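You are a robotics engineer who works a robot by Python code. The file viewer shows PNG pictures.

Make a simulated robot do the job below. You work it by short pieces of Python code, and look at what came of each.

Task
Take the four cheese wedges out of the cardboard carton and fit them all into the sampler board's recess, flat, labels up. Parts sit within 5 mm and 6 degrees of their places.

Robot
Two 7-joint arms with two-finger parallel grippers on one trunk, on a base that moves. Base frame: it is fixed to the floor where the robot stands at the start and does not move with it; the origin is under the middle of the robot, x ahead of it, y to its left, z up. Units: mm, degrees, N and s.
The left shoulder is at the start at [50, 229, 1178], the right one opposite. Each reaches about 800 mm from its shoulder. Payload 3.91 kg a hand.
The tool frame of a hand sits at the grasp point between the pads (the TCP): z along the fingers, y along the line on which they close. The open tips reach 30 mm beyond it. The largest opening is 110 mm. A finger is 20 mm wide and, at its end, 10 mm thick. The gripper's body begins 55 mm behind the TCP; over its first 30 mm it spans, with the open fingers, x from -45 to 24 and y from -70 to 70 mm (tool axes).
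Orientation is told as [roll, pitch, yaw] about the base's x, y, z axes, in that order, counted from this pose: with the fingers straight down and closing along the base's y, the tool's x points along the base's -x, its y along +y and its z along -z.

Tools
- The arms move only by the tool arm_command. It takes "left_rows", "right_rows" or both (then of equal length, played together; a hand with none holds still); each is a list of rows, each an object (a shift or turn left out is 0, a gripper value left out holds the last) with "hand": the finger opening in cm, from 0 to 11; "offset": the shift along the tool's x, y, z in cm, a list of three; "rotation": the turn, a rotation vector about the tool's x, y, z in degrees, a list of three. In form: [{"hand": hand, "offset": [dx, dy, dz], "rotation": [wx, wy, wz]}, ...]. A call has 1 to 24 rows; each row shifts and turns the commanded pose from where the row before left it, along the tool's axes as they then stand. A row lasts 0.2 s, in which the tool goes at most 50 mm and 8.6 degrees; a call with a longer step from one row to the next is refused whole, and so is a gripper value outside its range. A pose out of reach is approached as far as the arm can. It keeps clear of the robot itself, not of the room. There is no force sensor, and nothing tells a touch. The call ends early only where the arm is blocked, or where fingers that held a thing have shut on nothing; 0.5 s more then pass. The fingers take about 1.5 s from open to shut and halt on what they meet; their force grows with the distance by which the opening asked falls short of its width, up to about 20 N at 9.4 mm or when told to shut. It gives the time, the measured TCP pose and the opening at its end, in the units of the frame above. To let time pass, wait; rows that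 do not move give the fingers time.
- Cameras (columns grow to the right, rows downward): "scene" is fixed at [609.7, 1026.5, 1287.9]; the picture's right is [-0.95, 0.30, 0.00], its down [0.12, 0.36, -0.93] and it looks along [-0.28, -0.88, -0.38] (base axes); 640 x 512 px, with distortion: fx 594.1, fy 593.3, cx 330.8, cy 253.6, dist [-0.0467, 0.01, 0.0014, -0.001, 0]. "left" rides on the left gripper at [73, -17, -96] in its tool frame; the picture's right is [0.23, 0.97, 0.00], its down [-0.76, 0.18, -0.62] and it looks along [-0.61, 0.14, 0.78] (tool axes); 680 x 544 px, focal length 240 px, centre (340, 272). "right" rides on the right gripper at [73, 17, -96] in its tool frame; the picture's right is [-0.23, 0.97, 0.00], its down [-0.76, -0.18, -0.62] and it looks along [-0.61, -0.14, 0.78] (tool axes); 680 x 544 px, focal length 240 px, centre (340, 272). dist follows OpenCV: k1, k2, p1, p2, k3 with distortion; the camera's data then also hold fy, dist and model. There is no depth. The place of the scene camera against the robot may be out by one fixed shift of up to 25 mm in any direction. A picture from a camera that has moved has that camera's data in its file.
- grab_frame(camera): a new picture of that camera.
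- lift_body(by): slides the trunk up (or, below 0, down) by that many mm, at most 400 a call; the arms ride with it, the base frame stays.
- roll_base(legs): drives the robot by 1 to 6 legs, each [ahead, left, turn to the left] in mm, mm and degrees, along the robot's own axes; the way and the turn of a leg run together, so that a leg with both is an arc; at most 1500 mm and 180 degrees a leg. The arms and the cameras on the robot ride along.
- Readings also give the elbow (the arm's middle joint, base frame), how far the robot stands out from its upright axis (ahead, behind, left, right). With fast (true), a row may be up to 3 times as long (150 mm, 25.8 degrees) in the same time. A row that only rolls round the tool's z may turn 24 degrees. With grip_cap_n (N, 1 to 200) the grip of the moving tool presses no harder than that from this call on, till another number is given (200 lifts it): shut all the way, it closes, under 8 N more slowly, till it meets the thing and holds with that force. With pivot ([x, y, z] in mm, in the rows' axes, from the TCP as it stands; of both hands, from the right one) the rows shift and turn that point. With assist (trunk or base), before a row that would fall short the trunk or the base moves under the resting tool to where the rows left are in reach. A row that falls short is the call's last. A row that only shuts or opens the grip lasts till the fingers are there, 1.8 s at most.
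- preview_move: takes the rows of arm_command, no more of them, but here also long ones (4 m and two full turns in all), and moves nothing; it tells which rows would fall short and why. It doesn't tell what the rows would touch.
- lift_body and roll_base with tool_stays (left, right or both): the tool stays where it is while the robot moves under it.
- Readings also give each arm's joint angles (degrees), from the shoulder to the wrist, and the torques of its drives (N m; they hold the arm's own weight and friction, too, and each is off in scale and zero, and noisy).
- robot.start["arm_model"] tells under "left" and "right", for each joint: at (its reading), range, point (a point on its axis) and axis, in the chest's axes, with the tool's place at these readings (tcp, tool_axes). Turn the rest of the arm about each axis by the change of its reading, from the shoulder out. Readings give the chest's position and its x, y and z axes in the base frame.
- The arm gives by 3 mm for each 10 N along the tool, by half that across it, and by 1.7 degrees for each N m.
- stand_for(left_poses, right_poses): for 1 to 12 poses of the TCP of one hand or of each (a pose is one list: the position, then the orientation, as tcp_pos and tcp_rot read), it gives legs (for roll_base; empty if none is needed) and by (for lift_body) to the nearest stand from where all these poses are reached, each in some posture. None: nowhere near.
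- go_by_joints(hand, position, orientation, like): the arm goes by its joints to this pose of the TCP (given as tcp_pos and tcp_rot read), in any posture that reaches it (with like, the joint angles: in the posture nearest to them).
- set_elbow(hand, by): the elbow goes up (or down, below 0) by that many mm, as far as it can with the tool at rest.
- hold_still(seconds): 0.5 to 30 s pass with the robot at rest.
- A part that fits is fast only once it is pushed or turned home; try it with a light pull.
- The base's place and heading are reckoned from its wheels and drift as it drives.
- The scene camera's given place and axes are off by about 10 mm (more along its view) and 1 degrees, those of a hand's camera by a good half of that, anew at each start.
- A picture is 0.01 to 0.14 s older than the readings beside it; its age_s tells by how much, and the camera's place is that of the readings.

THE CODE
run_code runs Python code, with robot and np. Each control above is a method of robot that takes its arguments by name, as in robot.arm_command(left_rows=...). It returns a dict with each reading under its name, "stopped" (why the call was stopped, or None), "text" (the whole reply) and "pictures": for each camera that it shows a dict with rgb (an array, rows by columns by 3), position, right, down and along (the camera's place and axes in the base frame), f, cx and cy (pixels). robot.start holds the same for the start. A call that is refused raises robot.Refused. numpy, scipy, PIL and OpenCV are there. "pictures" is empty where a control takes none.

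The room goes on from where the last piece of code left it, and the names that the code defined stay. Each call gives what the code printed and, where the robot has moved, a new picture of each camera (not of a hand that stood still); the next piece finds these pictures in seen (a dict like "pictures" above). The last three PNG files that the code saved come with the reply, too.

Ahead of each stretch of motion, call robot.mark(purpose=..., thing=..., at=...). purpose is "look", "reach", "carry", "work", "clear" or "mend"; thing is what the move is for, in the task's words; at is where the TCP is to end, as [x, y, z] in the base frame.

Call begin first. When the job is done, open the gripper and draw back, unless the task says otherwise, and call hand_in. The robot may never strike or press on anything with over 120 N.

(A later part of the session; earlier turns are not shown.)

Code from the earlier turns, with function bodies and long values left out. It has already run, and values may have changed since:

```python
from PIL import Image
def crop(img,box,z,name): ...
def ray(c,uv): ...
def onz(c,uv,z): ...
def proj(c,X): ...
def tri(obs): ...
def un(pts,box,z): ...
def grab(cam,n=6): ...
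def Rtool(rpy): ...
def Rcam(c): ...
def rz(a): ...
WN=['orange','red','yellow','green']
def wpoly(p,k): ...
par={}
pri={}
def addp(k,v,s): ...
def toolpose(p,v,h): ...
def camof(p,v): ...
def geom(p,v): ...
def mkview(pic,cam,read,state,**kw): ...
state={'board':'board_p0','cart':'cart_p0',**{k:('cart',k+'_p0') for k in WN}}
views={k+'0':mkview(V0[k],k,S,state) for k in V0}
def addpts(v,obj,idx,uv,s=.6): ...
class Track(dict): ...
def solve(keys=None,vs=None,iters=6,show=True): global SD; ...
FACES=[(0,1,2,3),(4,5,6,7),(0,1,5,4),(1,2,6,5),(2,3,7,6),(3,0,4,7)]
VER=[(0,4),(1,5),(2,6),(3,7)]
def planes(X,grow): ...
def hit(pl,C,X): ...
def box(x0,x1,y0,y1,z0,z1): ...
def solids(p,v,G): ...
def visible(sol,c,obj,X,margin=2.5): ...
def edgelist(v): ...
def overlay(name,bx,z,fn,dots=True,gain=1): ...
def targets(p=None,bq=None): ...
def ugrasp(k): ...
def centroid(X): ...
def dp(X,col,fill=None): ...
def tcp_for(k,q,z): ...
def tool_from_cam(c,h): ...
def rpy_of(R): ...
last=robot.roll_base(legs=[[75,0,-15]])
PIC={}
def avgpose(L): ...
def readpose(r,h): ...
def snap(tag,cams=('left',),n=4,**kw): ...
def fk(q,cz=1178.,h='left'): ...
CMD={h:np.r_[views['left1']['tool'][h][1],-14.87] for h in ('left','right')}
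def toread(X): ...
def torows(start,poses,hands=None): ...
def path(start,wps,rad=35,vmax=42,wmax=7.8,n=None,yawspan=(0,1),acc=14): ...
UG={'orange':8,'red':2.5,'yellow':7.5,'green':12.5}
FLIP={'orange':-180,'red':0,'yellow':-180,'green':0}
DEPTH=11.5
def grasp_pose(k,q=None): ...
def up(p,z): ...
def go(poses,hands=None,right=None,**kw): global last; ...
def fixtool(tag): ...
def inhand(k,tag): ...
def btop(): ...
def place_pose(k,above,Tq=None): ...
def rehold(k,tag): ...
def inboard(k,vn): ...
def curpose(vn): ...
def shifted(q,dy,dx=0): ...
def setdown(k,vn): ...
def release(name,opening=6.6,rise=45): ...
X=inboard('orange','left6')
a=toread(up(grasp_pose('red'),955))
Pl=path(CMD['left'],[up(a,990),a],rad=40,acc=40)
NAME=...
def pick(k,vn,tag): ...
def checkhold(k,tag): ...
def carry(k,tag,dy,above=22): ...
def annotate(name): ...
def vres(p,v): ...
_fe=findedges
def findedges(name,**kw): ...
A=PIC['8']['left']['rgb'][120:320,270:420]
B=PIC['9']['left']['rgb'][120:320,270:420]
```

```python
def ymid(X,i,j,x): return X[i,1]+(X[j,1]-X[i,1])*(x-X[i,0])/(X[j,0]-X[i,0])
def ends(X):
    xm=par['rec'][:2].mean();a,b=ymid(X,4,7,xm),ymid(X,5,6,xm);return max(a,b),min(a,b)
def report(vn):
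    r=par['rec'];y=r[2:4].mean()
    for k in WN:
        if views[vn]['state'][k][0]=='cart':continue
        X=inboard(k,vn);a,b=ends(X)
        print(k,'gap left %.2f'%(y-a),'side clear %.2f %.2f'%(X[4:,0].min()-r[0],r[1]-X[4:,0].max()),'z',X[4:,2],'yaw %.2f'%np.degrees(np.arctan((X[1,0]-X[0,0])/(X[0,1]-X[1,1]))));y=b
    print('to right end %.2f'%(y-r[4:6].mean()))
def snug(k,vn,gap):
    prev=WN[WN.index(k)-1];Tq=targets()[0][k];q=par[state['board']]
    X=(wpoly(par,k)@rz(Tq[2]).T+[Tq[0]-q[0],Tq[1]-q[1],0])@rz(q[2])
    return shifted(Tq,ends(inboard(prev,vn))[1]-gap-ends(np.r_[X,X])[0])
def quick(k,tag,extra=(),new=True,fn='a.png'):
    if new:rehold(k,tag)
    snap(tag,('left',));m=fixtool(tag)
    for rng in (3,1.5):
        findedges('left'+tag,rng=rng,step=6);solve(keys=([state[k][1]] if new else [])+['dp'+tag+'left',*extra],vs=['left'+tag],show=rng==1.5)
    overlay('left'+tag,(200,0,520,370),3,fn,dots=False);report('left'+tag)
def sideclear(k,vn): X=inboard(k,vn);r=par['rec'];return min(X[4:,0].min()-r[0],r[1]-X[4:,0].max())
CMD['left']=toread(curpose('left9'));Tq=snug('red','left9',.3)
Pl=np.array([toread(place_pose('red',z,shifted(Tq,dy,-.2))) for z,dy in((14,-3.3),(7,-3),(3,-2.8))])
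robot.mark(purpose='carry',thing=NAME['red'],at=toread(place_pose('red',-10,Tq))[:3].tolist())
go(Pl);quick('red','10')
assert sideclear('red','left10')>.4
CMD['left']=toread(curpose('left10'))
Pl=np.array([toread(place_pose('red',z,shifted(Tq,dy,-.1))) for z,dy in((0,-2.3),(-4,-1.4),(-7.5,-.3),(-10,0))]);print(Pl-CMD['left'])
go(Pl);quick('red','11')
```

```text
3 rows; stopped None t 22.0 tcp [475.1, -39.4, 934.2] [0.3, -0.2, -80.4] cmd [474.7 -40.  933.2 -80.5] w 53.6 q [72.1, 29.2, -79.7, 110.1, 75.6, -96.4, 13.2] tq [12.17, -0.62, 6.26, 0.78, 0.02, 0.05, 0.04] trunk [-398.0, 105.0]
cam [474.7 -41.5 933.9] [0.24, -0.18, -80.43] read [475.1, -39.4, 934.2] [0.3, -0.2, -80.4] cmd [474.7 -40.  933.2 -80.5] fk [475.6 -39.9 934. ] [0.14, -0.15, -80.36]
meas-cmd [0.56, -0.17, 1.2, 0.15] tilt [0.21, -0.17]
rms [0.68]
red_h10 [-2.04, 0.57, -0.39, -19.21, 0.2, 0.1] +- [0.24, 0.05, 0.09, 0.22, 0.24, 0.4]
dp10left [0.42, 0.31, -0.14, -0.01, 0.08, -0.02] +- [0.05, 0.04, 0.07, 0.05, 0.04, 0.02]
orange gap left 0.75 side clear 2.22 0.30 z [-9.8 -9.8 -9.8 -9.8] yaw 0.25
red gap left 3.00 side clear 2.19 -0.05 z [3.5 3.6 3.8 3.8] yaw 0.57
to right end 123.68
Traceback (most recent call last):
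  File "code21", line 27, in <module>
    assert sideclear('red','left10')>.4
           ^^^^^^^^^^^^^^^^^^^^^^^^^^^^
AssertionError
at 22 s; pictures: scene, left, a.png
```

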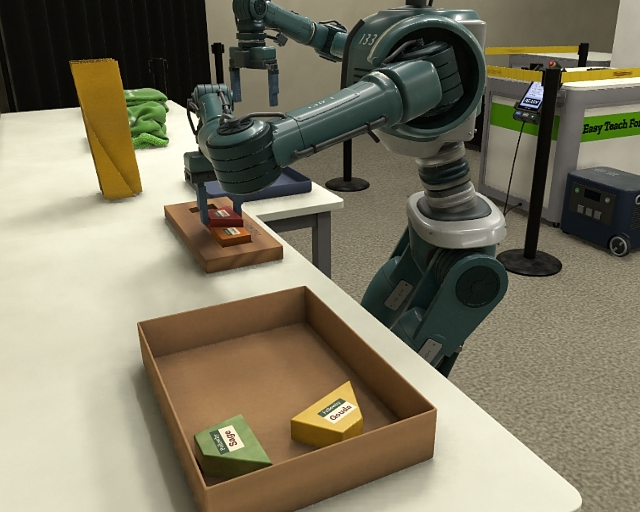

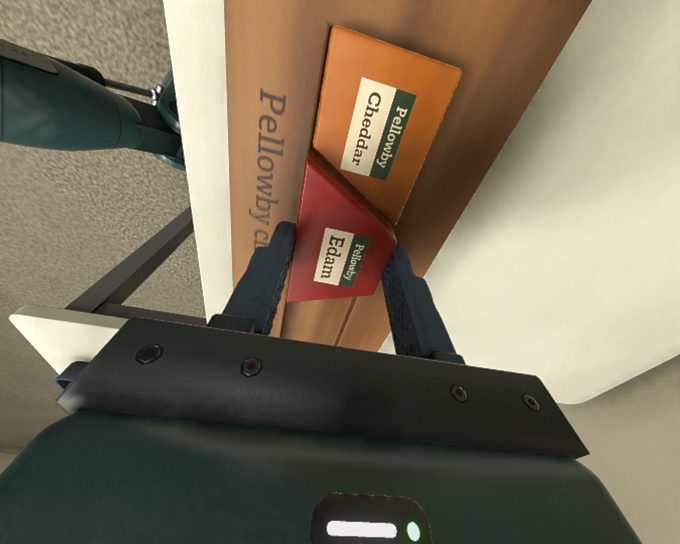

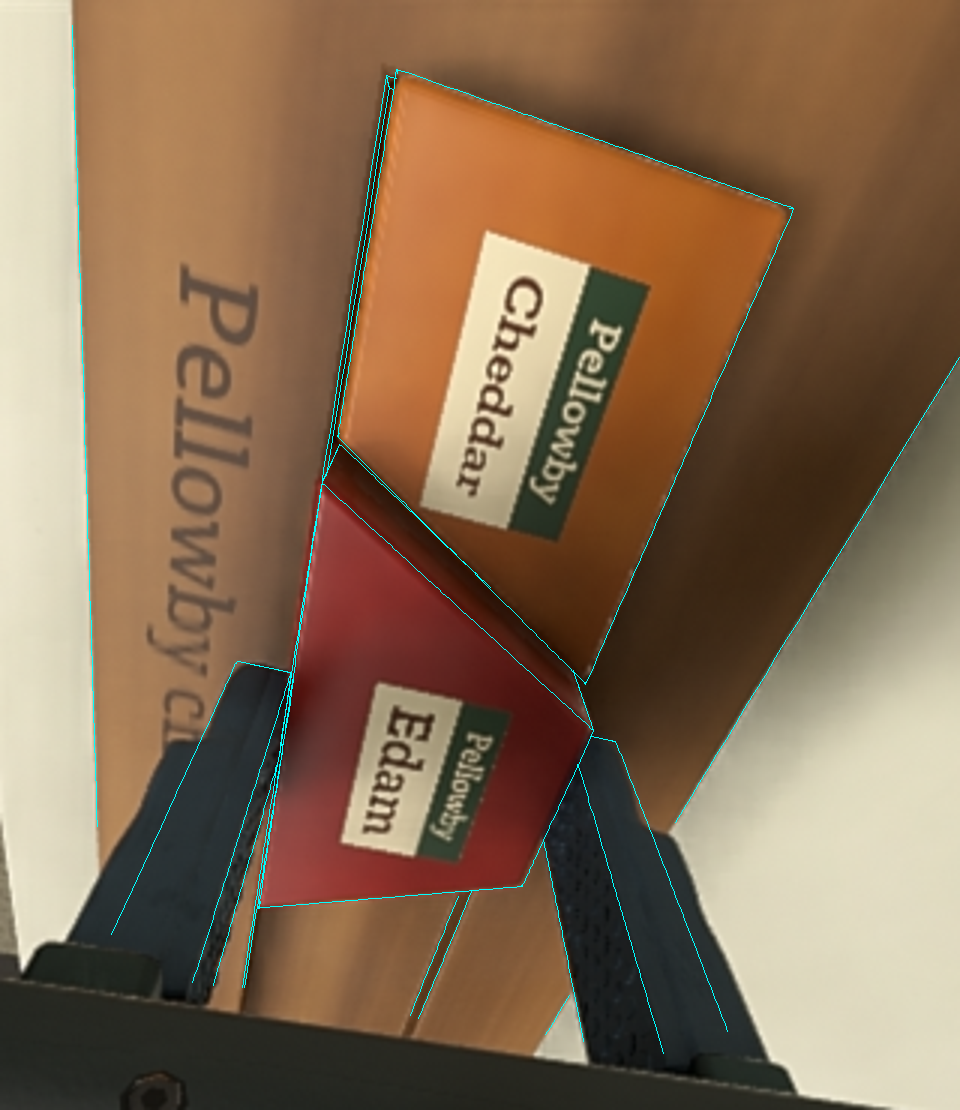

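```python
par['red_h10']=np.array([-2.05,.15,-.2,-19.3,0,0]);report('left10')
CMD['left']=toread(curpose('left10'))
Pl=np.array([toread(place_pose('red',z,shifted(Tq,dy,-.2))) for z,dy in((2,-2.5),(-.5,-2.2),(-4,-1.4),(-7.5,-.3),(-10.3,0))]);print(Pl-CMD['left'])
robot.mark(purpose='carry',thing=NAME['red'],at=Pl[-1,:3].tolist())
go(Pl)
def rehold(k,tag):
    addp(k+'_h'+tag,par[state[k][1]],[.5,.05,.05,.5,.05,.7]);state[k]=('hand',k+'_h'+tag)
def inhand(k,tag):
    addp(k+'_h'+tag,[-UG[k]*(1 if FLIP[k]==0 else -1),0,-FLIP[k],DEPTH-30,0,0],[2,.1,.1,2,.1,.3]);state[k]=('hand',k+'_h'+tag)
quick('red','11')
```

```text
orange gap left 0.75 side clear 2.22 0.30 z [-9.8 -9.8 -9.8 -9.8] yaw 0.25
red gap left 3.38 side clear 1.53 0.38 z [3.4 3.6 3.7 3.6] yaw 0.76
to right end 123.78
[[ -0.9   0.5  -1.6  -0.8]
 [ -1.    0.8  -4.1  -0.8]
 [ -1.1   1.6  -7.6  -0.8]
 [ -1.2   2.7 -11.1  -0.8]
 [ -1.3   3.  -13.9  -0.8]]
5 rows; stopped None t 23.4 tcp [475.2, -40.1, 920.4] [0.2, -0.3, -81.4] cmd [474.4 -36.9 920.3 -81.2] w 53.6 q [70.7, 29.4, -80.8, 110.1, 73.8, -95.0, 12.0] tq [12.03, -0.03, 6.33, 1.19, 0.08, 0.04, 0.04] trunk [-398.0, 105.0]
cam [473.1 -39.5 920. ] [0.23, -0.25, -81.46] read [475.2, -40.1, 920.4] [0.2, -0.3, -81.4] cmd [474.4 -36.9 920.3 -81.2] fk [473.7 -39.2 919.8] [0.21, -0.23, -81.5]
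meas-cmd [-0.49, -2.59, -0.05, -0.3] tilt [0.21, -0.25]
rms [0.88]
red_h11 [-1.51, 0.34, -0.26, -19.77, 0.02, -0.19] +- [0.21, 0.04, 0.04, 0.24, 0.05, 0.34]
dp11left [0.53, 0.84, -0.34, 0.03, 0.17, 0.06] +- [0.04, 0.02, 0.06, 0.05, 0.03, 0.02]
orange gap left 0.75 side clear 2.22 0.30 z [-9.8 -9.8 -9.8 -9.8] yaw 0.25
red gap left 2.83 side clear 1.01 1.50 z [-11.5 -10.9 -11.  -11.2] yaw -0.30
to right end 125.08
at 23 s; pictures: scene, left, a.png
```

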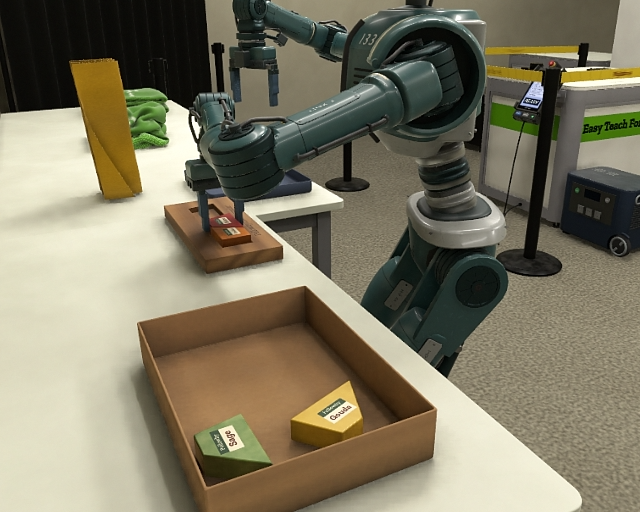

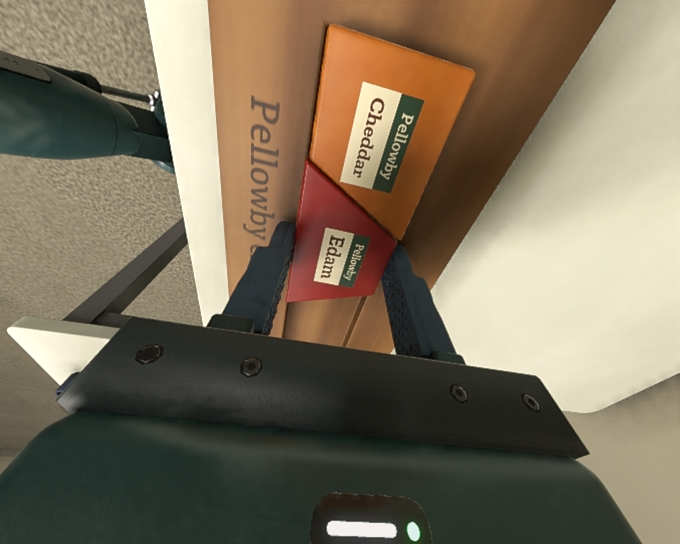

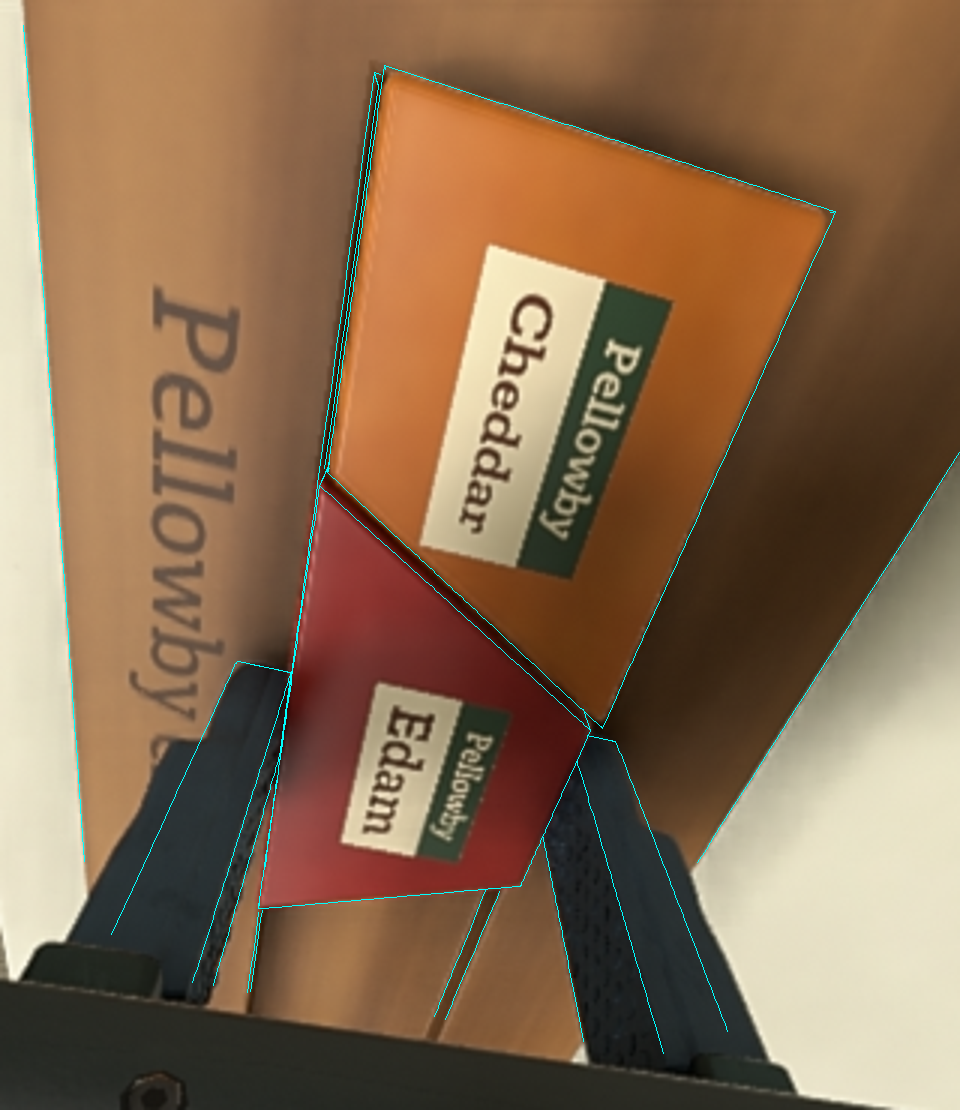

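```python
def nudge(dy,dx=0,dz=0,dyaw=0,n=2):
    d=np.r_[rz(par[state['board']][2]-par['db'][2])@[dx,dy,dz],dyaw]
    return np.array([CMD['left']+d*(i+1)/n for i in range(n)])
Pl=nudge(2.6,0,.3)
robot.mark(purpose='carry',thing=NAME['red'],at=Pl[-1,:3].tolist())
go(Pl)
def refree(k,tag):
    addp(k+'_r'+tag,par[state[k][1]],[1,1,1]);state[k]=('rec',k+'_r'+tag);return k+'_r'+tag
quick('red','12',extra=[refree('orange','12')])
```

```text
2 rows; stopped None t 24.0 tcp [473.4, -36.5, 920.6] [0.3, -0.3, -81.3] cmd [474.  -34.3 920.6 -81.2] w 53.6 q [70.7, 29.8, -80.8, 110.5, 73.8, -95.0, 12.3] tq [11.35, 0.69, 6.03, 1.85, 0.34, -0.34, -0.01] trunk [-398.0, 105.0]
cam [472.7 -38.1 920. ] [0.29, -0.3, -81.21] read [473.4, -36.5, 920.6] [0.3, -0.3, -81.3] cmd [474.  -34.3 920.6 -81.2] fk [473.5 -37.1 920. ] [0.28, -0.22, -81.2]
meas-cmd [-0.75, -2.82, -0.18, -0.07] tilt [0.29, -0.26]
rms [0.71]
red_h12 [-1.15, 0.48, -0.3, -20.03, 0.03, 0.02] +- [0.28, 0.03, 0.04, 0.24, 0.05, 0.41]
dp12left [0.48, -0.11, -0.35, 0.02, -0.08, 0.03] +- [0.11, 0.48, 0.06, 0.05, 0.07, 0.03]
orange_r12 [466.99, 15.68, 98.5] +- [0.1, 0.48, 0.06]
orange gap left 0.14 side clear 2.13 0.58 z [-9.8 -9.8 -9.8 -9.8] yaw 0.09
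red gap left 2.24 side clear 1.04 1.64 z [-11.6 -11.3 -11.  -11.1] yaw -0.14
to right end 126.26
at 24 s; pictures: scene, a.png
```

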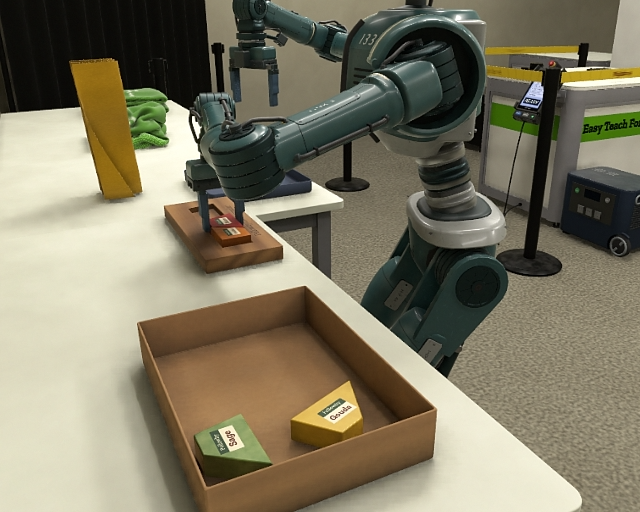

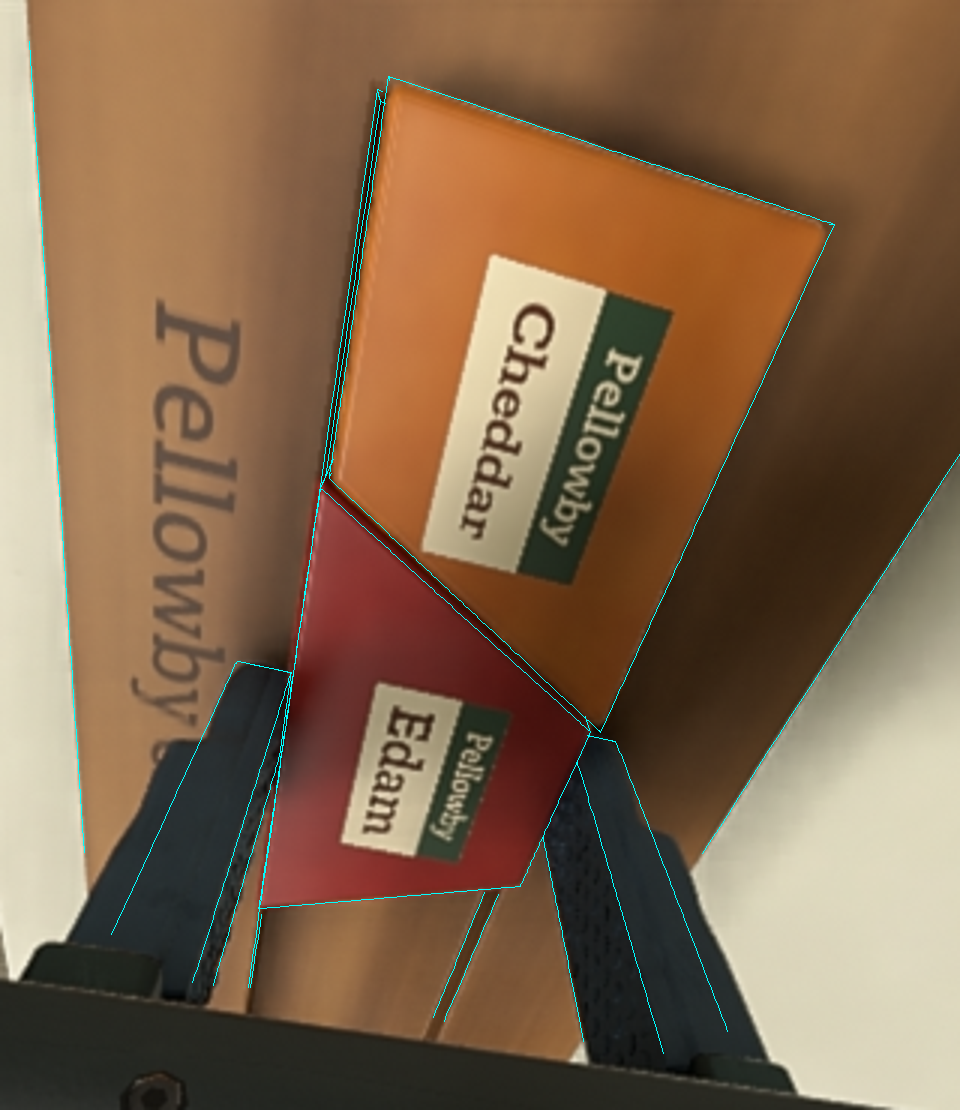

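```python
setdown('red','left12')
release(NAME['red'])
refree('orange','13');snap('13',('left',));m=fixtool('13')
for n in ('left10','left11','left12'):views[n+'x']=views.pop(n);OLD=globals().setdefault('OLD',{});OLD[n]=views.pop(n+'x')
for rng in (3,1.5):
    findedges('left13',rng=rng,step=5);solve(show=['red_r','orange_r13','dp13left','rec','w','h','board_p0']+[x+'_s' for x in WN] if rng==1.5 else False)
report('left13');overlay('left13',(200,30,520,370),3,'a.png')
X=inboard('red','left13');assert abs(X[:,0]).max()<29
CMD['left']=toread(curpose('left13'))
a=toread(up(grasp_pose('yellow'),955))
Pl=path(CMD['left'],[up(a,990),a],rad=40,acc=40)
robot.mark(purpose='reach',thing=NAME['yellow'],at=a[:3].tolist())
go(Pl)
snap('14',('left','scene'));m=fixtool('14')
for rng in (3,1.5):
    findedges('left14',rng=rng,step=6);solve(show=['yellow_p0','yellow_s','green_p0','green_s','dp14left','w','h','cart_s','cth'] if rng==1.5 else False)
overlay('left14',(100,0,680,370),2,'b.png')
```

```text
4 rows; stopped None t 25.5 tcp [473.2, -34.9, 965.8] [-0.2, -0.1, -81.3] cmd [474.  -34.3 965.6 -81.2] w 66.2 q [74.6, 29.8, -76.8, 111.8, 79.6, -99.7, 13.2] tq [12.22, 0.32, 6.05, 0.42, 0.11, -0.04, 0.02] trunk [-398.0, 105.0]
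cam [472.8 -34.9 964.8] [-0.15, -0.19, -81.23] read [473.2, -34.9, 965.8] [-0.2, -0.1, -81.3] cmd [474.  -34.3 965.6 -81.2] fk [473.5 -35.1 965.6] [-0.14, -0.09, -81.27]
meas-cmd [-0.78, -0.63, 0.13, -0.1] tilt [-0.16, -0.12]
rms [0.66, 0.43, 0.32, 0.55, 0.4, 0.65, 0.39, 0.53, 0.67, 0.73, 0.69, 0.81, 0.7, 0.92, 0.71]
red_r [473.3, -33.58, -81.85] +- [0.48, 0.61, 0.14]
orange_r13 [467.24, 15.61, 98.46] +- [0.46, 0.57, 0.12]
dp13left [0.25, -0.11, -0.13, -0.04, -0.01, 0.03] +- [0.26, 0.48, 0.2, 0.06, 0.07, 0.04]
rec [-28.34, 27.71, 124.28, 123.9, -119.01, -129.19, 9.75] +- [0.05, 0.05, 0.22, 0.22, 0.4, 0.41, 0.16]
w [53.25] +- [0.07]
h [26.02] +- [0.17]
board_p0 [479.32, -71.85, 8.39] +- [0.51, 0.52, 0.07]
orange_s [71.43, 60.29, 90.0] +- [0.15, 0.13, 0.09]
red_s [88.62, 61.31, 69.47] +- [0.2, 0.16, 0.2]
yellow_s [93.29, 52.23, 69.76] +- [0.15, 0.11, 0.13]
green_s [84.07, 52.14, 79.73] +- [0.21, 0.17, 0.15]
orange gap left 0.08 side clear 2.50 0.22 z [-9.8 -9.8 -9.8 -9.8] yaw 0.06
red gap left -0.09 side clear 1.16 1.39 z [-9.8 -9.8 -9.8 -9.8] yaw -0.24
to right end 128.56
18 rows; stopped None t 29.6 tcp [445.2, 550.3, 957.3] [0.1, 0.1, -150.3] cmd [ 446.6  552.6  955.  -150.1] w 66.2 q [70.4, 114.3, -85.5, 95.0, 96.9, -75.7, -155.2] tq [0.27, 4.02, 6.18, -1.49, 0.11, -0.08, 0.03] trunk [-398.0, 105.0]
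cam [445.2 552.6 955.2] [0.05, 0.2, -150.3] read [445.2, 550.3, 957.3] [0.1, 0.1, -150.3] cmd [ 446.6  552.6  955.  -150.1] fk [446.7 551.2 956. ] [0.08, 0.28, -150.28]
meas-cmd [-0.66, -1.26, 1.17, -0.23] tilt [0.08, 0.22]
rms [0.66, 0.43, 0.32, 0.55, 0.4, 0.66, 0.4, 0.54, 0.68, 0.73, 0.69, 0.81, 0.7, 0.92, 0.71, 0.45]
yellow_p0 [441.54, 549.24, 29.73] +- [0.62, 0.48, 0.08]
yellow_s [93.34, 52.22, 69.75] +- [0.14, 0.11, 0.13]
green_p0 [559.73, 569.19, -79.98] +- [0.67, 0.53, 0.11]
green_s [84.27, 52.07, 79.7] +- [0.15, 0.14, 0.13]
dp14left [0.13, -0.7, 0.27, 0.24, 0.05, 0.02] +- [0.29, 0.27, 0.21, 0.04, 0.06, 0.03]
w [53.28] +- [0.07]
h [26.1] +- [0.17]
cart_s [229.4, 309.16, 57.86] +- [0.24, 0.33, 0.21]
cth [2.91] +- [0.21]
at 30 s; pictures: scene, left, a.png, b.png
```

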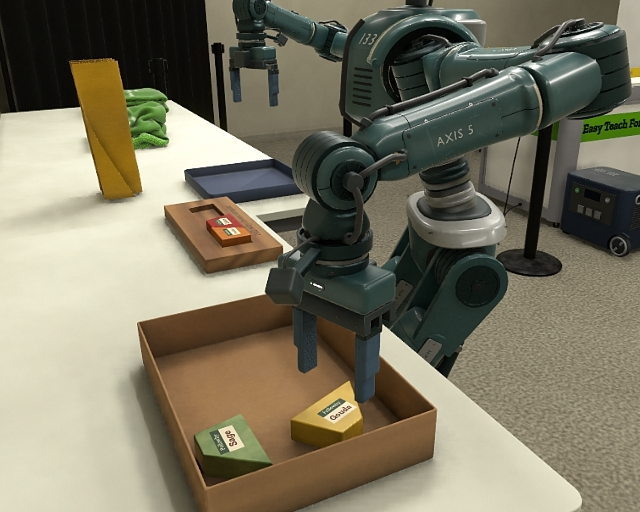

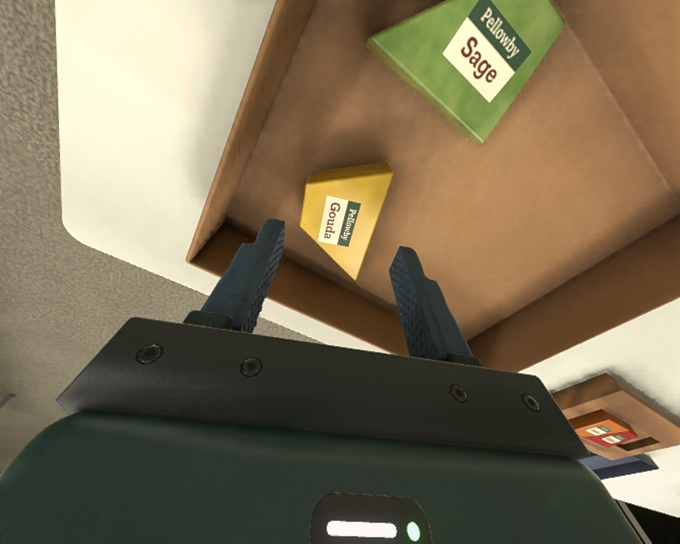

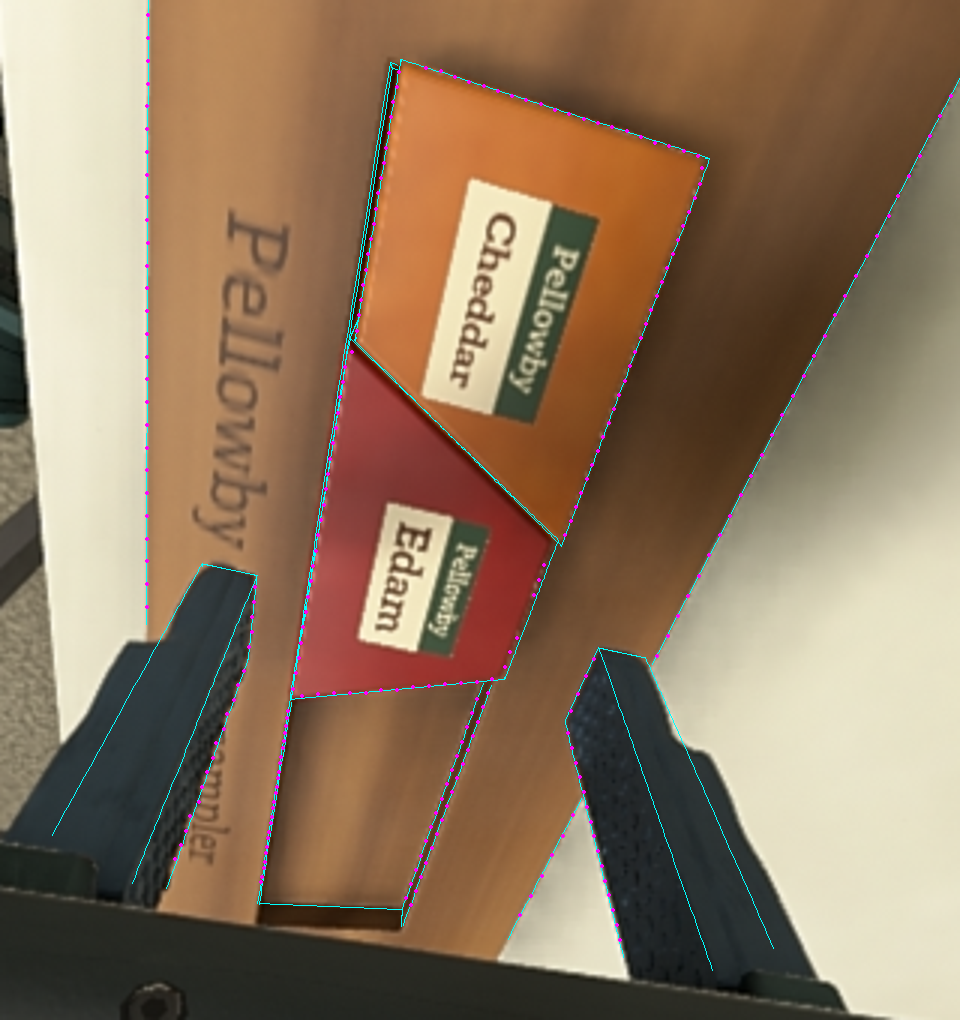

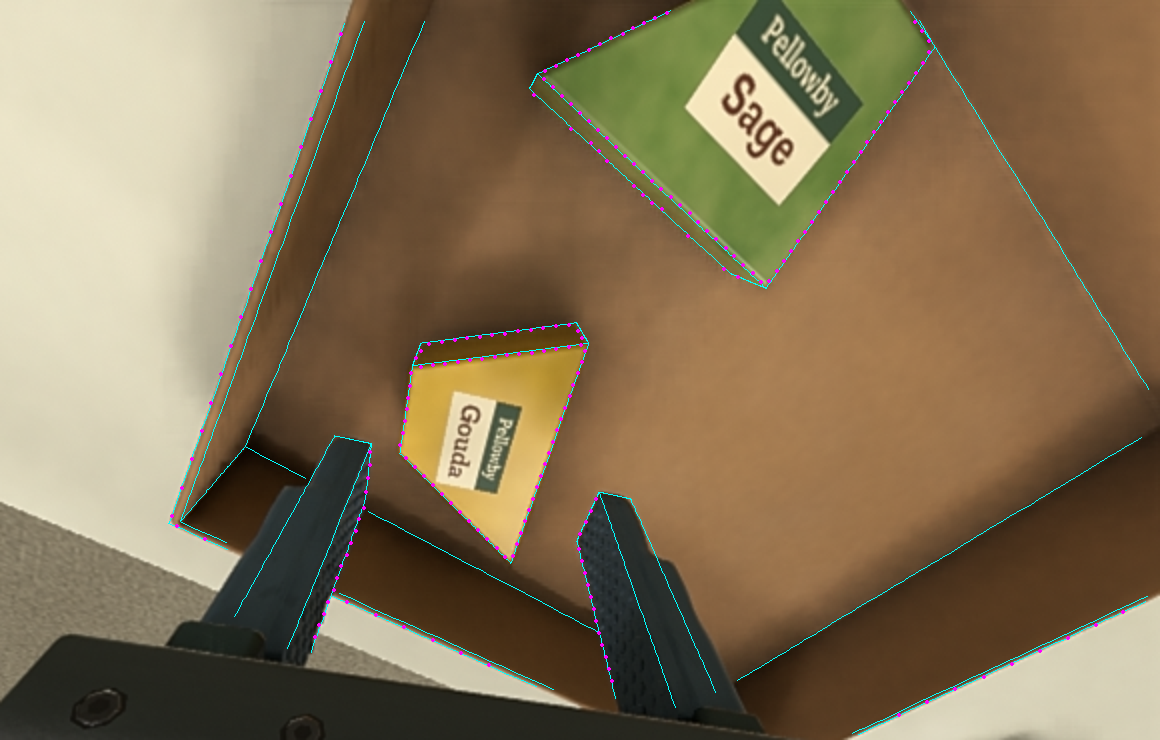

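```python
del views['scene14']
pick('yellow','left14','15')
carry('yellow','16',-1.5,above=23)
report('left16')
```

```text
4 rows; stopped None t 31.3 tcp [448.0, 554.8, 906.7] [0.1, 0.1, -150.2] cmd [ 446.5  552.8  907.4 -150.1] w 53.5 q [68.8, 111.0, -93.1, 92.2, 97.2, -66.8, -155.8] tq [1.06, 4.91, 6.16, -1.08, 0.07, 0.05, 0.07] trunk [-398.0, 105.0]
cam [448.6 553.7 904.9] [0.12, 0.09, -150.11] read [448.0, 554.8, 906.7] [0.1, 0.1, -150.2] cmd [ 446.5  552.8  907.4 -150.1] fk [447.8 554.2 905.1] [0.08, 0.08, -150.21]
meas-cmd [1.51, 1.4, -1.86, -0.13] tilt [0.09, 0.09]
rms [0.66, 0.43, 0.32, 0.55, 0.4, 0.67, 0.4, 0.54, 0.68, 0.73, 0.69, 0.82, 0.7, 0.92, 0.72, 0.45, 0.54]
yellow_h15 [8.81, -0.04, 180.03, -17.02, 0.01, -0.0] +- [0.22, 0.06, 0.08, 0.26, 0.1, 0.19]
yellow_s [93.37, 52.2, 69.77] +- [0.13, 0.1, 0.12]
dp15left [-0.56, -0.44, -0.15, 0.1, -0.01, -0.0] +- [0.26, 0.25, 0.22, 0.05, 0.07, 0.04]
21 rows; stopped None t 35.9 tcp [487.0, -99.4, 948.4] [0.1, -0.2, -81.3] cmd [ 484.3 -101.3  951.6  -81.4] w 53.5 q [74.4, 17.9, -78.6, 98.5, 75.9, -98.2, 11.6] tq [13.55, -0.51, 6.66, 1.32, 0.09, -0.07, 0.1] trunk [-398.0, 105.0]
cam [ 486.1 -100.   948.6] [0.16, -0.15, -81.27] read [487.0, -99.4, 948.4] [0.1, -0.2, -81.3] cmd [ 484.3 -101.3  951.6  -81.4] fk [ 486.7 -100.5  949.9] [0.2, -0.24, -81.36]
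meas-cmd [2.32, 1.21, -2.28, 0.1] tilt [0.16, -0.2]
rms [0.66, 0.43, 0.32, 0.54, 0.4, 0.67, 0.41, 0.54, 0.68, 0.74, 0.69, 0.82, 0.7, 0.96, 0.72, 0.45, 0.54, 1.03]
left [-0.32, -4.69, 1.96, 0.4, -0.23, -0.4] +- [0.09, 0.17, 0.25, 0.03, 0.04, 0.03]
yellow_h16 [8.81, -0.05, 180.02, -16.79, 0.01, 0.3] +- [0.17, 0.04, 0.05, 0.22, 0.05, 0.21]
dp16left [0.09, 0.38, 0.22, 0.03, 0.04, 0.07] +- [0.24, 0.31, 0.18, 0.05, 0.06, 0.04]
w [53.31] +- [0.06]
h [26.03] +- [0.16]
rec [-28.33, 27.76, 124.48, 124.12, -119.29, -129.5, 10.13] +- [0.05, 0.05, 0.2, 0.2, 0.34, 0.33, 0.14]
board_p0 [479.29, -72.34, 8.39] +- [0.5, 0.48, 0.07]
orange_s [71.56, 60.27, 90.05] +- [0.14, 0.13, 0.09]
red_s [88.4, 61.29, 70.12] +- [0.19, 0.16, 0.17]
yellow_s [93.39, 52.18, 69.73] +- [0.13, 0.09, 0.11]
green_s [84.45, 51.94, 79.7] +- [0.13, 0.13, 0.12]
orange [[27.6, 53.1], [27.5, 124.6], [-25.8, 124.6], [-25.7, 83.4]]
red [[-27.0, 83.5], [-27.1, -4.9], [26.2, 14.3], [26.3, 54.2]]
[[ 29.2 -83.5  47.3]
 [ 28.9   9.9  47.5]
 [-24.4 -10.   47.3]
 [-24.3 -42.3  47.3]
 [ 29.2 -83.5  21.3]
 [ 29.    9.9  21.5]
 [-24.3  -9.9  21.3]
 [-24.2 -42.2  21.2]]
orange gap left -0.30 side clear 2.49 0.12 z [-10.1 -10.1 -10.1 -10.1] yaw 0.15
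red gap left 0.13 side clear 1.27 1.49 z [-10.1 -10.1 -10.1 -10.1] yaw -0.03
yellow gap left 5.70 side clear 4.04 -1.46 z [21.3 21.5 21.3 21.2] yaw 0.16
to right end 63.71
at 36 s; pictures: scene, left, a.png, b.png
```

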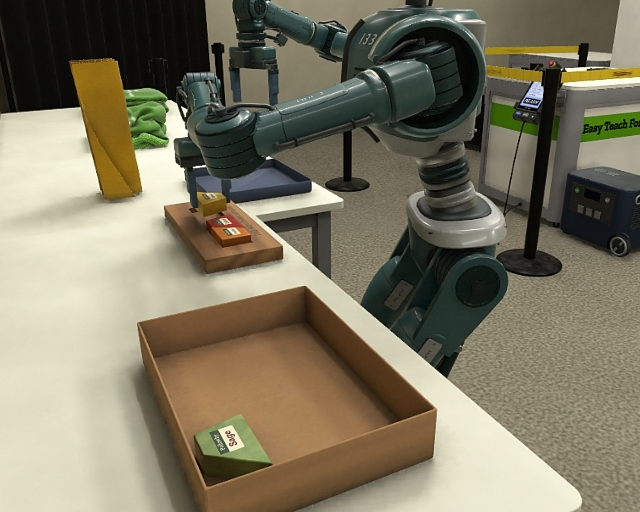

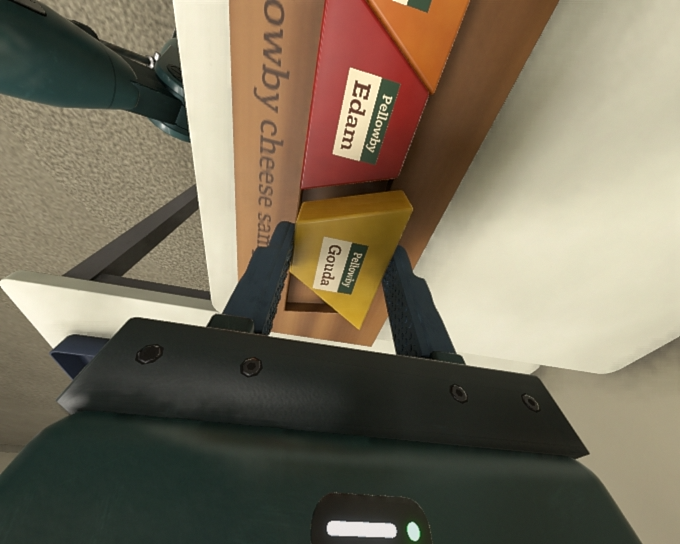

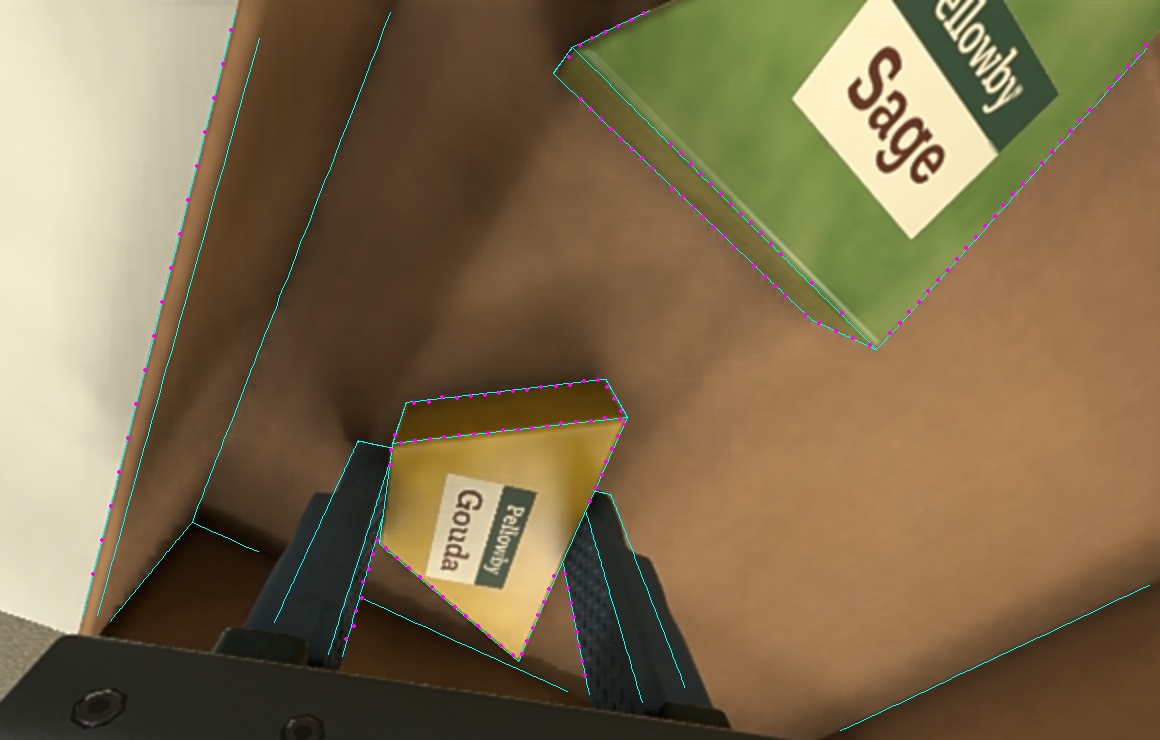

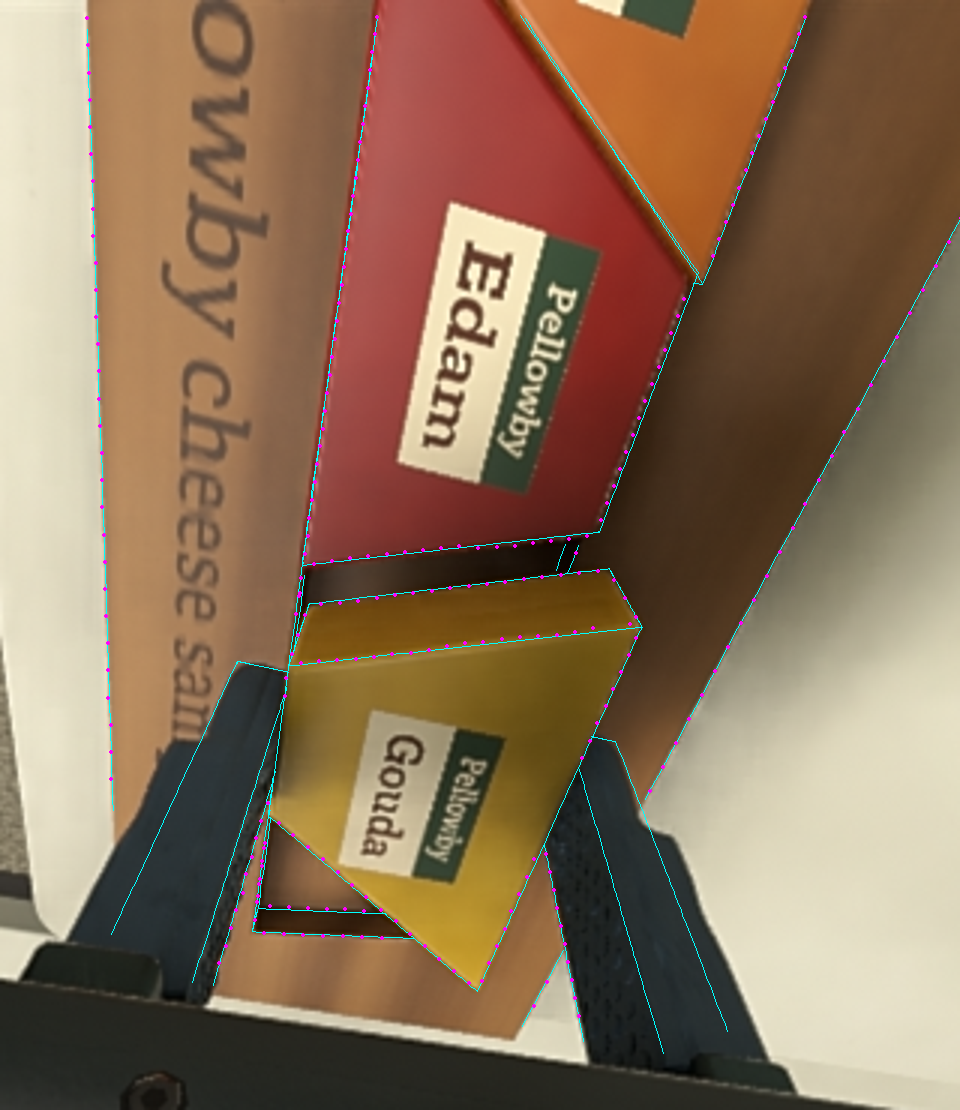

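```python
CMD['left']=toread(curpose('left16'));Tq=snug('yellow','left16',1.5)
Pl=np.array([toread(place_pose('yellow',z,shifted(Tq,dy,-.2))) for z,dy in((16,-1.8),(8,-1),(3,-.6))])
robot.mark(purpose='carry',thing=NAME['yellow'],at=toread(place_pose('yellow',-10,Tq))[:3].tolist())
go(Pl);quick('yellow','17')
CMD['left']=toread(curpose('left17'))
Pl=np.array([toread(place_pose('yellow',z,shifted(Tq,dy,0))) for z,dy in((1,-.4),(-3,-.2),(-7,0),(-10,0))]);print(Pl-CMD['left'])
if sideclear('yellow','left17')>.3:
    go(Pl);quick('yellow','18')
```

```text
3 rows; stopped None t 36.9 tcp [484.2, -97.7, 931.0] [0.0, -0.2, -81.3] cmd [483.6 -97.7 931.2 -81.4] w 53.5 q [73.6, 18.6, -80.9, 98.8, 75.1, -95.9, 11.8] tq [13.84, -0.66, 6.81, 1.3, 0.15, -0.1, 0.13] trunk [-398.0, 105.0]
cam [483.2 -98.6 931.8] [0.06, -0.09, -81.28] read [484.2, -97.7, 931.0] [0.0, -0.2, -81.3] cmd [483.6 -97.7 931.2 -81.4] fk [484.2 -97.4 931.9] [0.05, -0.02, -81.28]
meas-cmd [0.4, -0.08, 0.61, 0.13] tilt [0.04, -0.08]
rms [0.92]
yellow_h17 [8.52, -0.06, 180.02, -16.54, 0.01, 0.2] +- [0.16, 0.04, 0.05, 0.14, 0.05, 0.19]
dp17left [0.15, 0.12, -0.58, -0.03, 0.05, -0.01] +- [0.05, 0.07, 0.06, 0.04, 0.04, 0.02]
orange gap left -0.30 side clear 2.49 0.12 z [-10.1 -10.1 -10.1 -10.1] yaw 0.15
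red gap left 0.13 side clear 1.27 1.49 z [-10.1 -10.1 -10.1 -10.1] yaw -0.03
yellow gap left 2.09 side clear 1.69 0.95 z [3.2 3.4 3.3 3.3] yaw 0.11
to right end 64.60
[[ -0.3  -0.   -2.3  -0.1]
 [ -0.4   0.2  -6.3  -0.1]
 [ -0.4   0.4 -10.3  -0.1]
 [ -0.4   0.4 -13.3  -0.1]]
4 rows; stopped None t 38.1 tcp [484.2, -96.9, 917.3] [0.1, -0.2, -81.3] cmd [483.7 -97.3 918.  -81.4] w 53.5 q [72.4, 18.7, -81.8, 98.4, 73.7, -94.6, 11.4] tq [12.58, -0.47, 6.44, 1.04, 0.14, -0.02, 0.03] trunk [-398.0, 105.0]
cam [484.3 -97.6 917.3] [0.19, -0.06, -81.23] read [484.2, -96.9, 917.3] [0.1, -0.2, -81.3] cmd [483.7 -97.3 918.  -81.4] fk [484.4 -97.1 918.7] [0.12, -0.09, -81.33]
meas-cmd [0.59, 0.12, 0.21, 0.12] tilt [0.13, -0.11]
rms [1.01]
yellow_h18 [8.39, -0.07, 180.03, -16.4, 0.01, 0.17] +- [0.21, 0.04, 0.05, 0.16, 0.05, 0.22]
dp18left [-0.17, 0.11, -0.17, 0.01, 0.15, -0.03] +- [0.09, 0.54, 0.07, 0.05, 0.03, 0.02]
orange gap left -0.30 side clear 2.49 0.12 z [-10.1 -10.1 -10.1 -10.1] yaw 0.15
red gap left 0.13 side clear 1.27 1.49 z [-10.1 -10.1 -10.1 -10.1] yaw -0.03
yellow gap left 1.42 side clear 1.80 0.87 z [-9.9 -9.7 -9.8 -9.8] yaw 0.10
to right end 65.38
at 38 s; pictures: scene, left, a.png
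```

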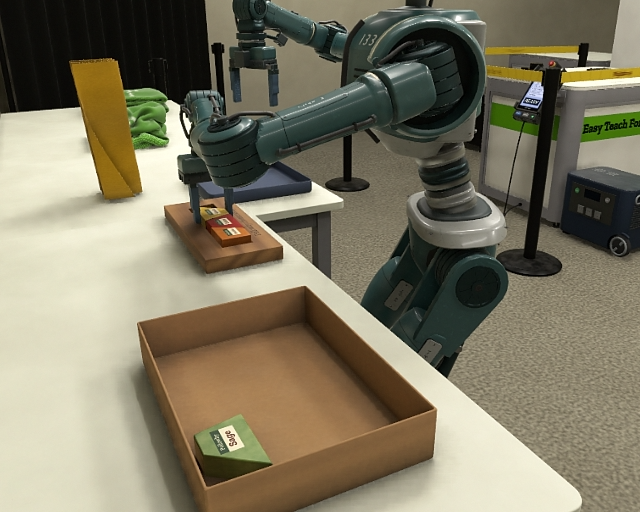

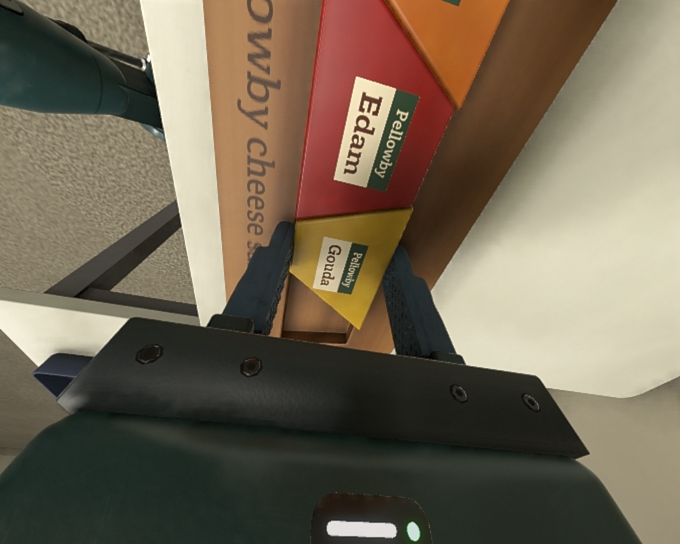

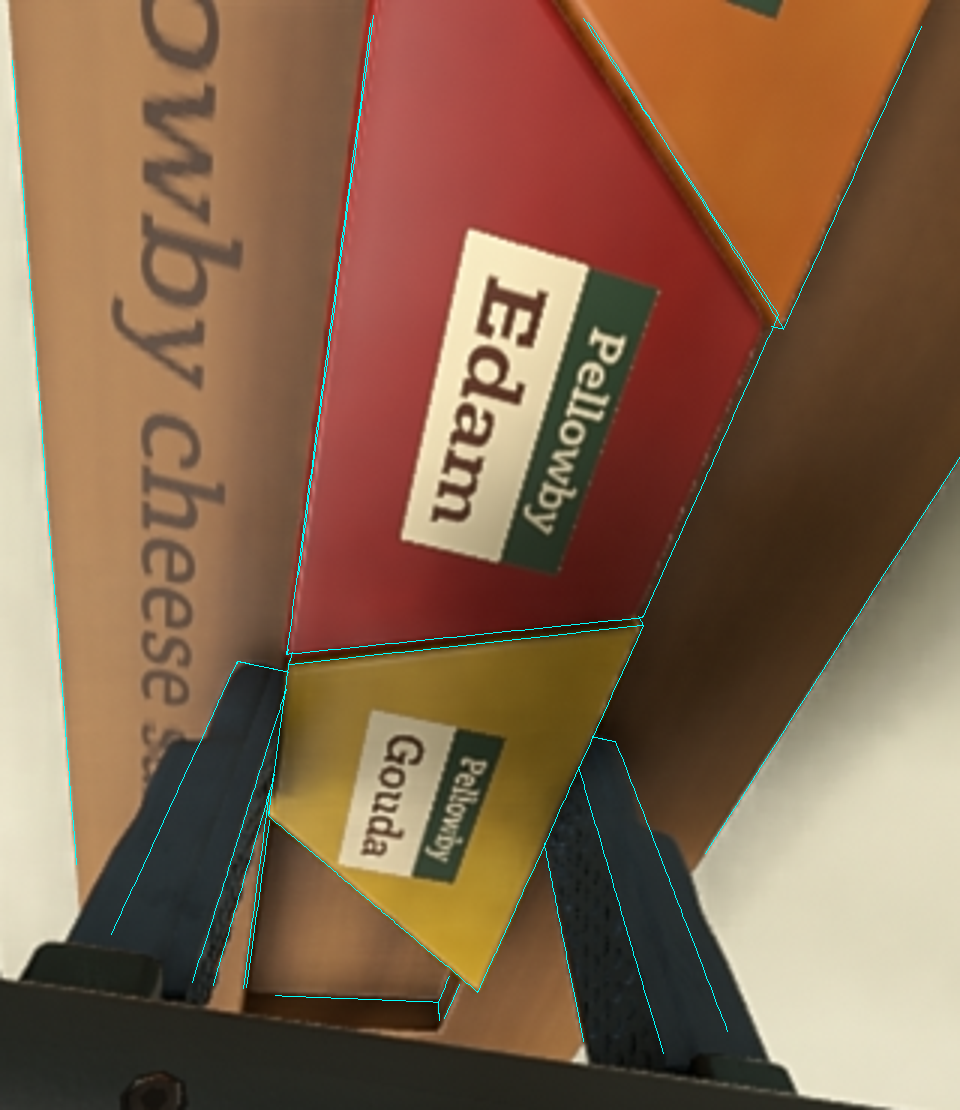

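```python
setdown('yellow','left18')
release(NAME['yellow'])
snap('19',('left',));m=fixtool('19')
for n in ('left17','left18'):OLD[n]=views.pop(n)
for rng in (3,1.5):
    findedges('left19',rng=rng,step=5);solve(show=['yellow_r','dp19left','rec','board_s','w','h','board_p0']+[x+'_s' for x in WN] if rng==1.5 else False)
report('left19');overlay('left19',(200,0,520,370),3,'a.png')
cq=par['cart_p0'];G=geom(par,views['left19']);print(((G['green'][:4]-[cq[0],cq[1],0])@rz(cq[2])),par['cart_s']/2-2.5, wpoly(par,'green'),centroid(wpoly(par,'green')))
```

```text
4 rows; stopped None t 39.5 tcp [482.3, -97.1, 963.8] [0.0, -0.1, -81.8] cmd [483.7 -97.3 963.  -81.4] w 66.2 q [76.1, 18.6, -78.2, 100.0, 78.0, -99.1, 12.2] tq [13.38, -0.92, 6.56, 0.64, 0.15, -0.06, 0.1] trunk [-398.0, 105.0]
cam [483.  -97.7 962.6] [0.1, -0.18, -81.75] read [482.3, -97.1, 963.8] [0.0, -0.1, -81.8] cmd [483.7 -97.3 963.  -81.4] fk [483.6 -96.5 963.9] [0.1, -0.2, -81.75]
meas-cmd [-0.59, 0.34, 0.81, -0.35] tilt [0.08, -0.17]
rms [0.65, 0.43, 0.32, 0.54, 0.4, 0.67, 0.41, 0.54, 0.69, 0.74, 0.69, 0.82, 0.7, 1.01, 0.75, 0.45, 0.54, 0.95, 0.6]
yellow_r [484.39, -105.45, 98.32] +- [0.5, 0.51, 0.13]
dp19left [0.03, 0.49, -0.94, 0.03, 0.01, -0.04] +- [0.22, 0.33, 0.18, 0.05, 0.06, 0.03]
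rec [-28.33, 27.79, 124.54, 124.19, -119.31, -129.7, 10.33] +- [0.05, 0.05, 0.2, 0.2, 0.28, 0.28, 0.13]
board_s [139.56, 329.36, 25.61] +- [0.12, 0.37, 0.18]
w [53.29] +- [0.06]
h [26.02] +- [0.16]
board_p0 [479.28, -72.43, 8.39] +- [0.48, 0.46, 0.07]
orange_s [71.63, 60.21, 90.11] +- [0.14, 0.13, 0.09]
red_s [88.37, 61.28, 70.15] +- [0.18, 0.16, 0.17]
yellow_s [93.38, 52.18, 69.73] +- [0.13, 0.09, 0.11]
green_s [84.44, 51.94, 79.7] +- [0.13, 0.13, 0.12]
orange gap left -0.32 side clear 2.50 0.06 z [-10.3 -10.3 -10.3 -10.3] yaw 0.21
red gap left 0.37 side clear 1.20 1.56 z [-10.3 -10.3 -10.3 -10.3] yaw 0.05
yellow gap left 1.40 side clear 1.92 0.85 z [-10.3 -10.3 -10.3 -10.3] yaw -0.07
to right end 65.46
[[ 43.6 120.9 888.9]
 [ 46.1  36.5 888.9]
 [ 99.   47.7 888.9]
 [ 98.1  80.7 888.9]] [112.2 152.1  26.4] [[-42.2 -26.6   0. ]
 [ 42.2 -26.6   0. ]
 [ 32.5  26.6   0. ]
 [ -0.5  26.6   0. ]] [ 6.8 -3.9]
at 39 s; pictures: scene, left, a.png
```

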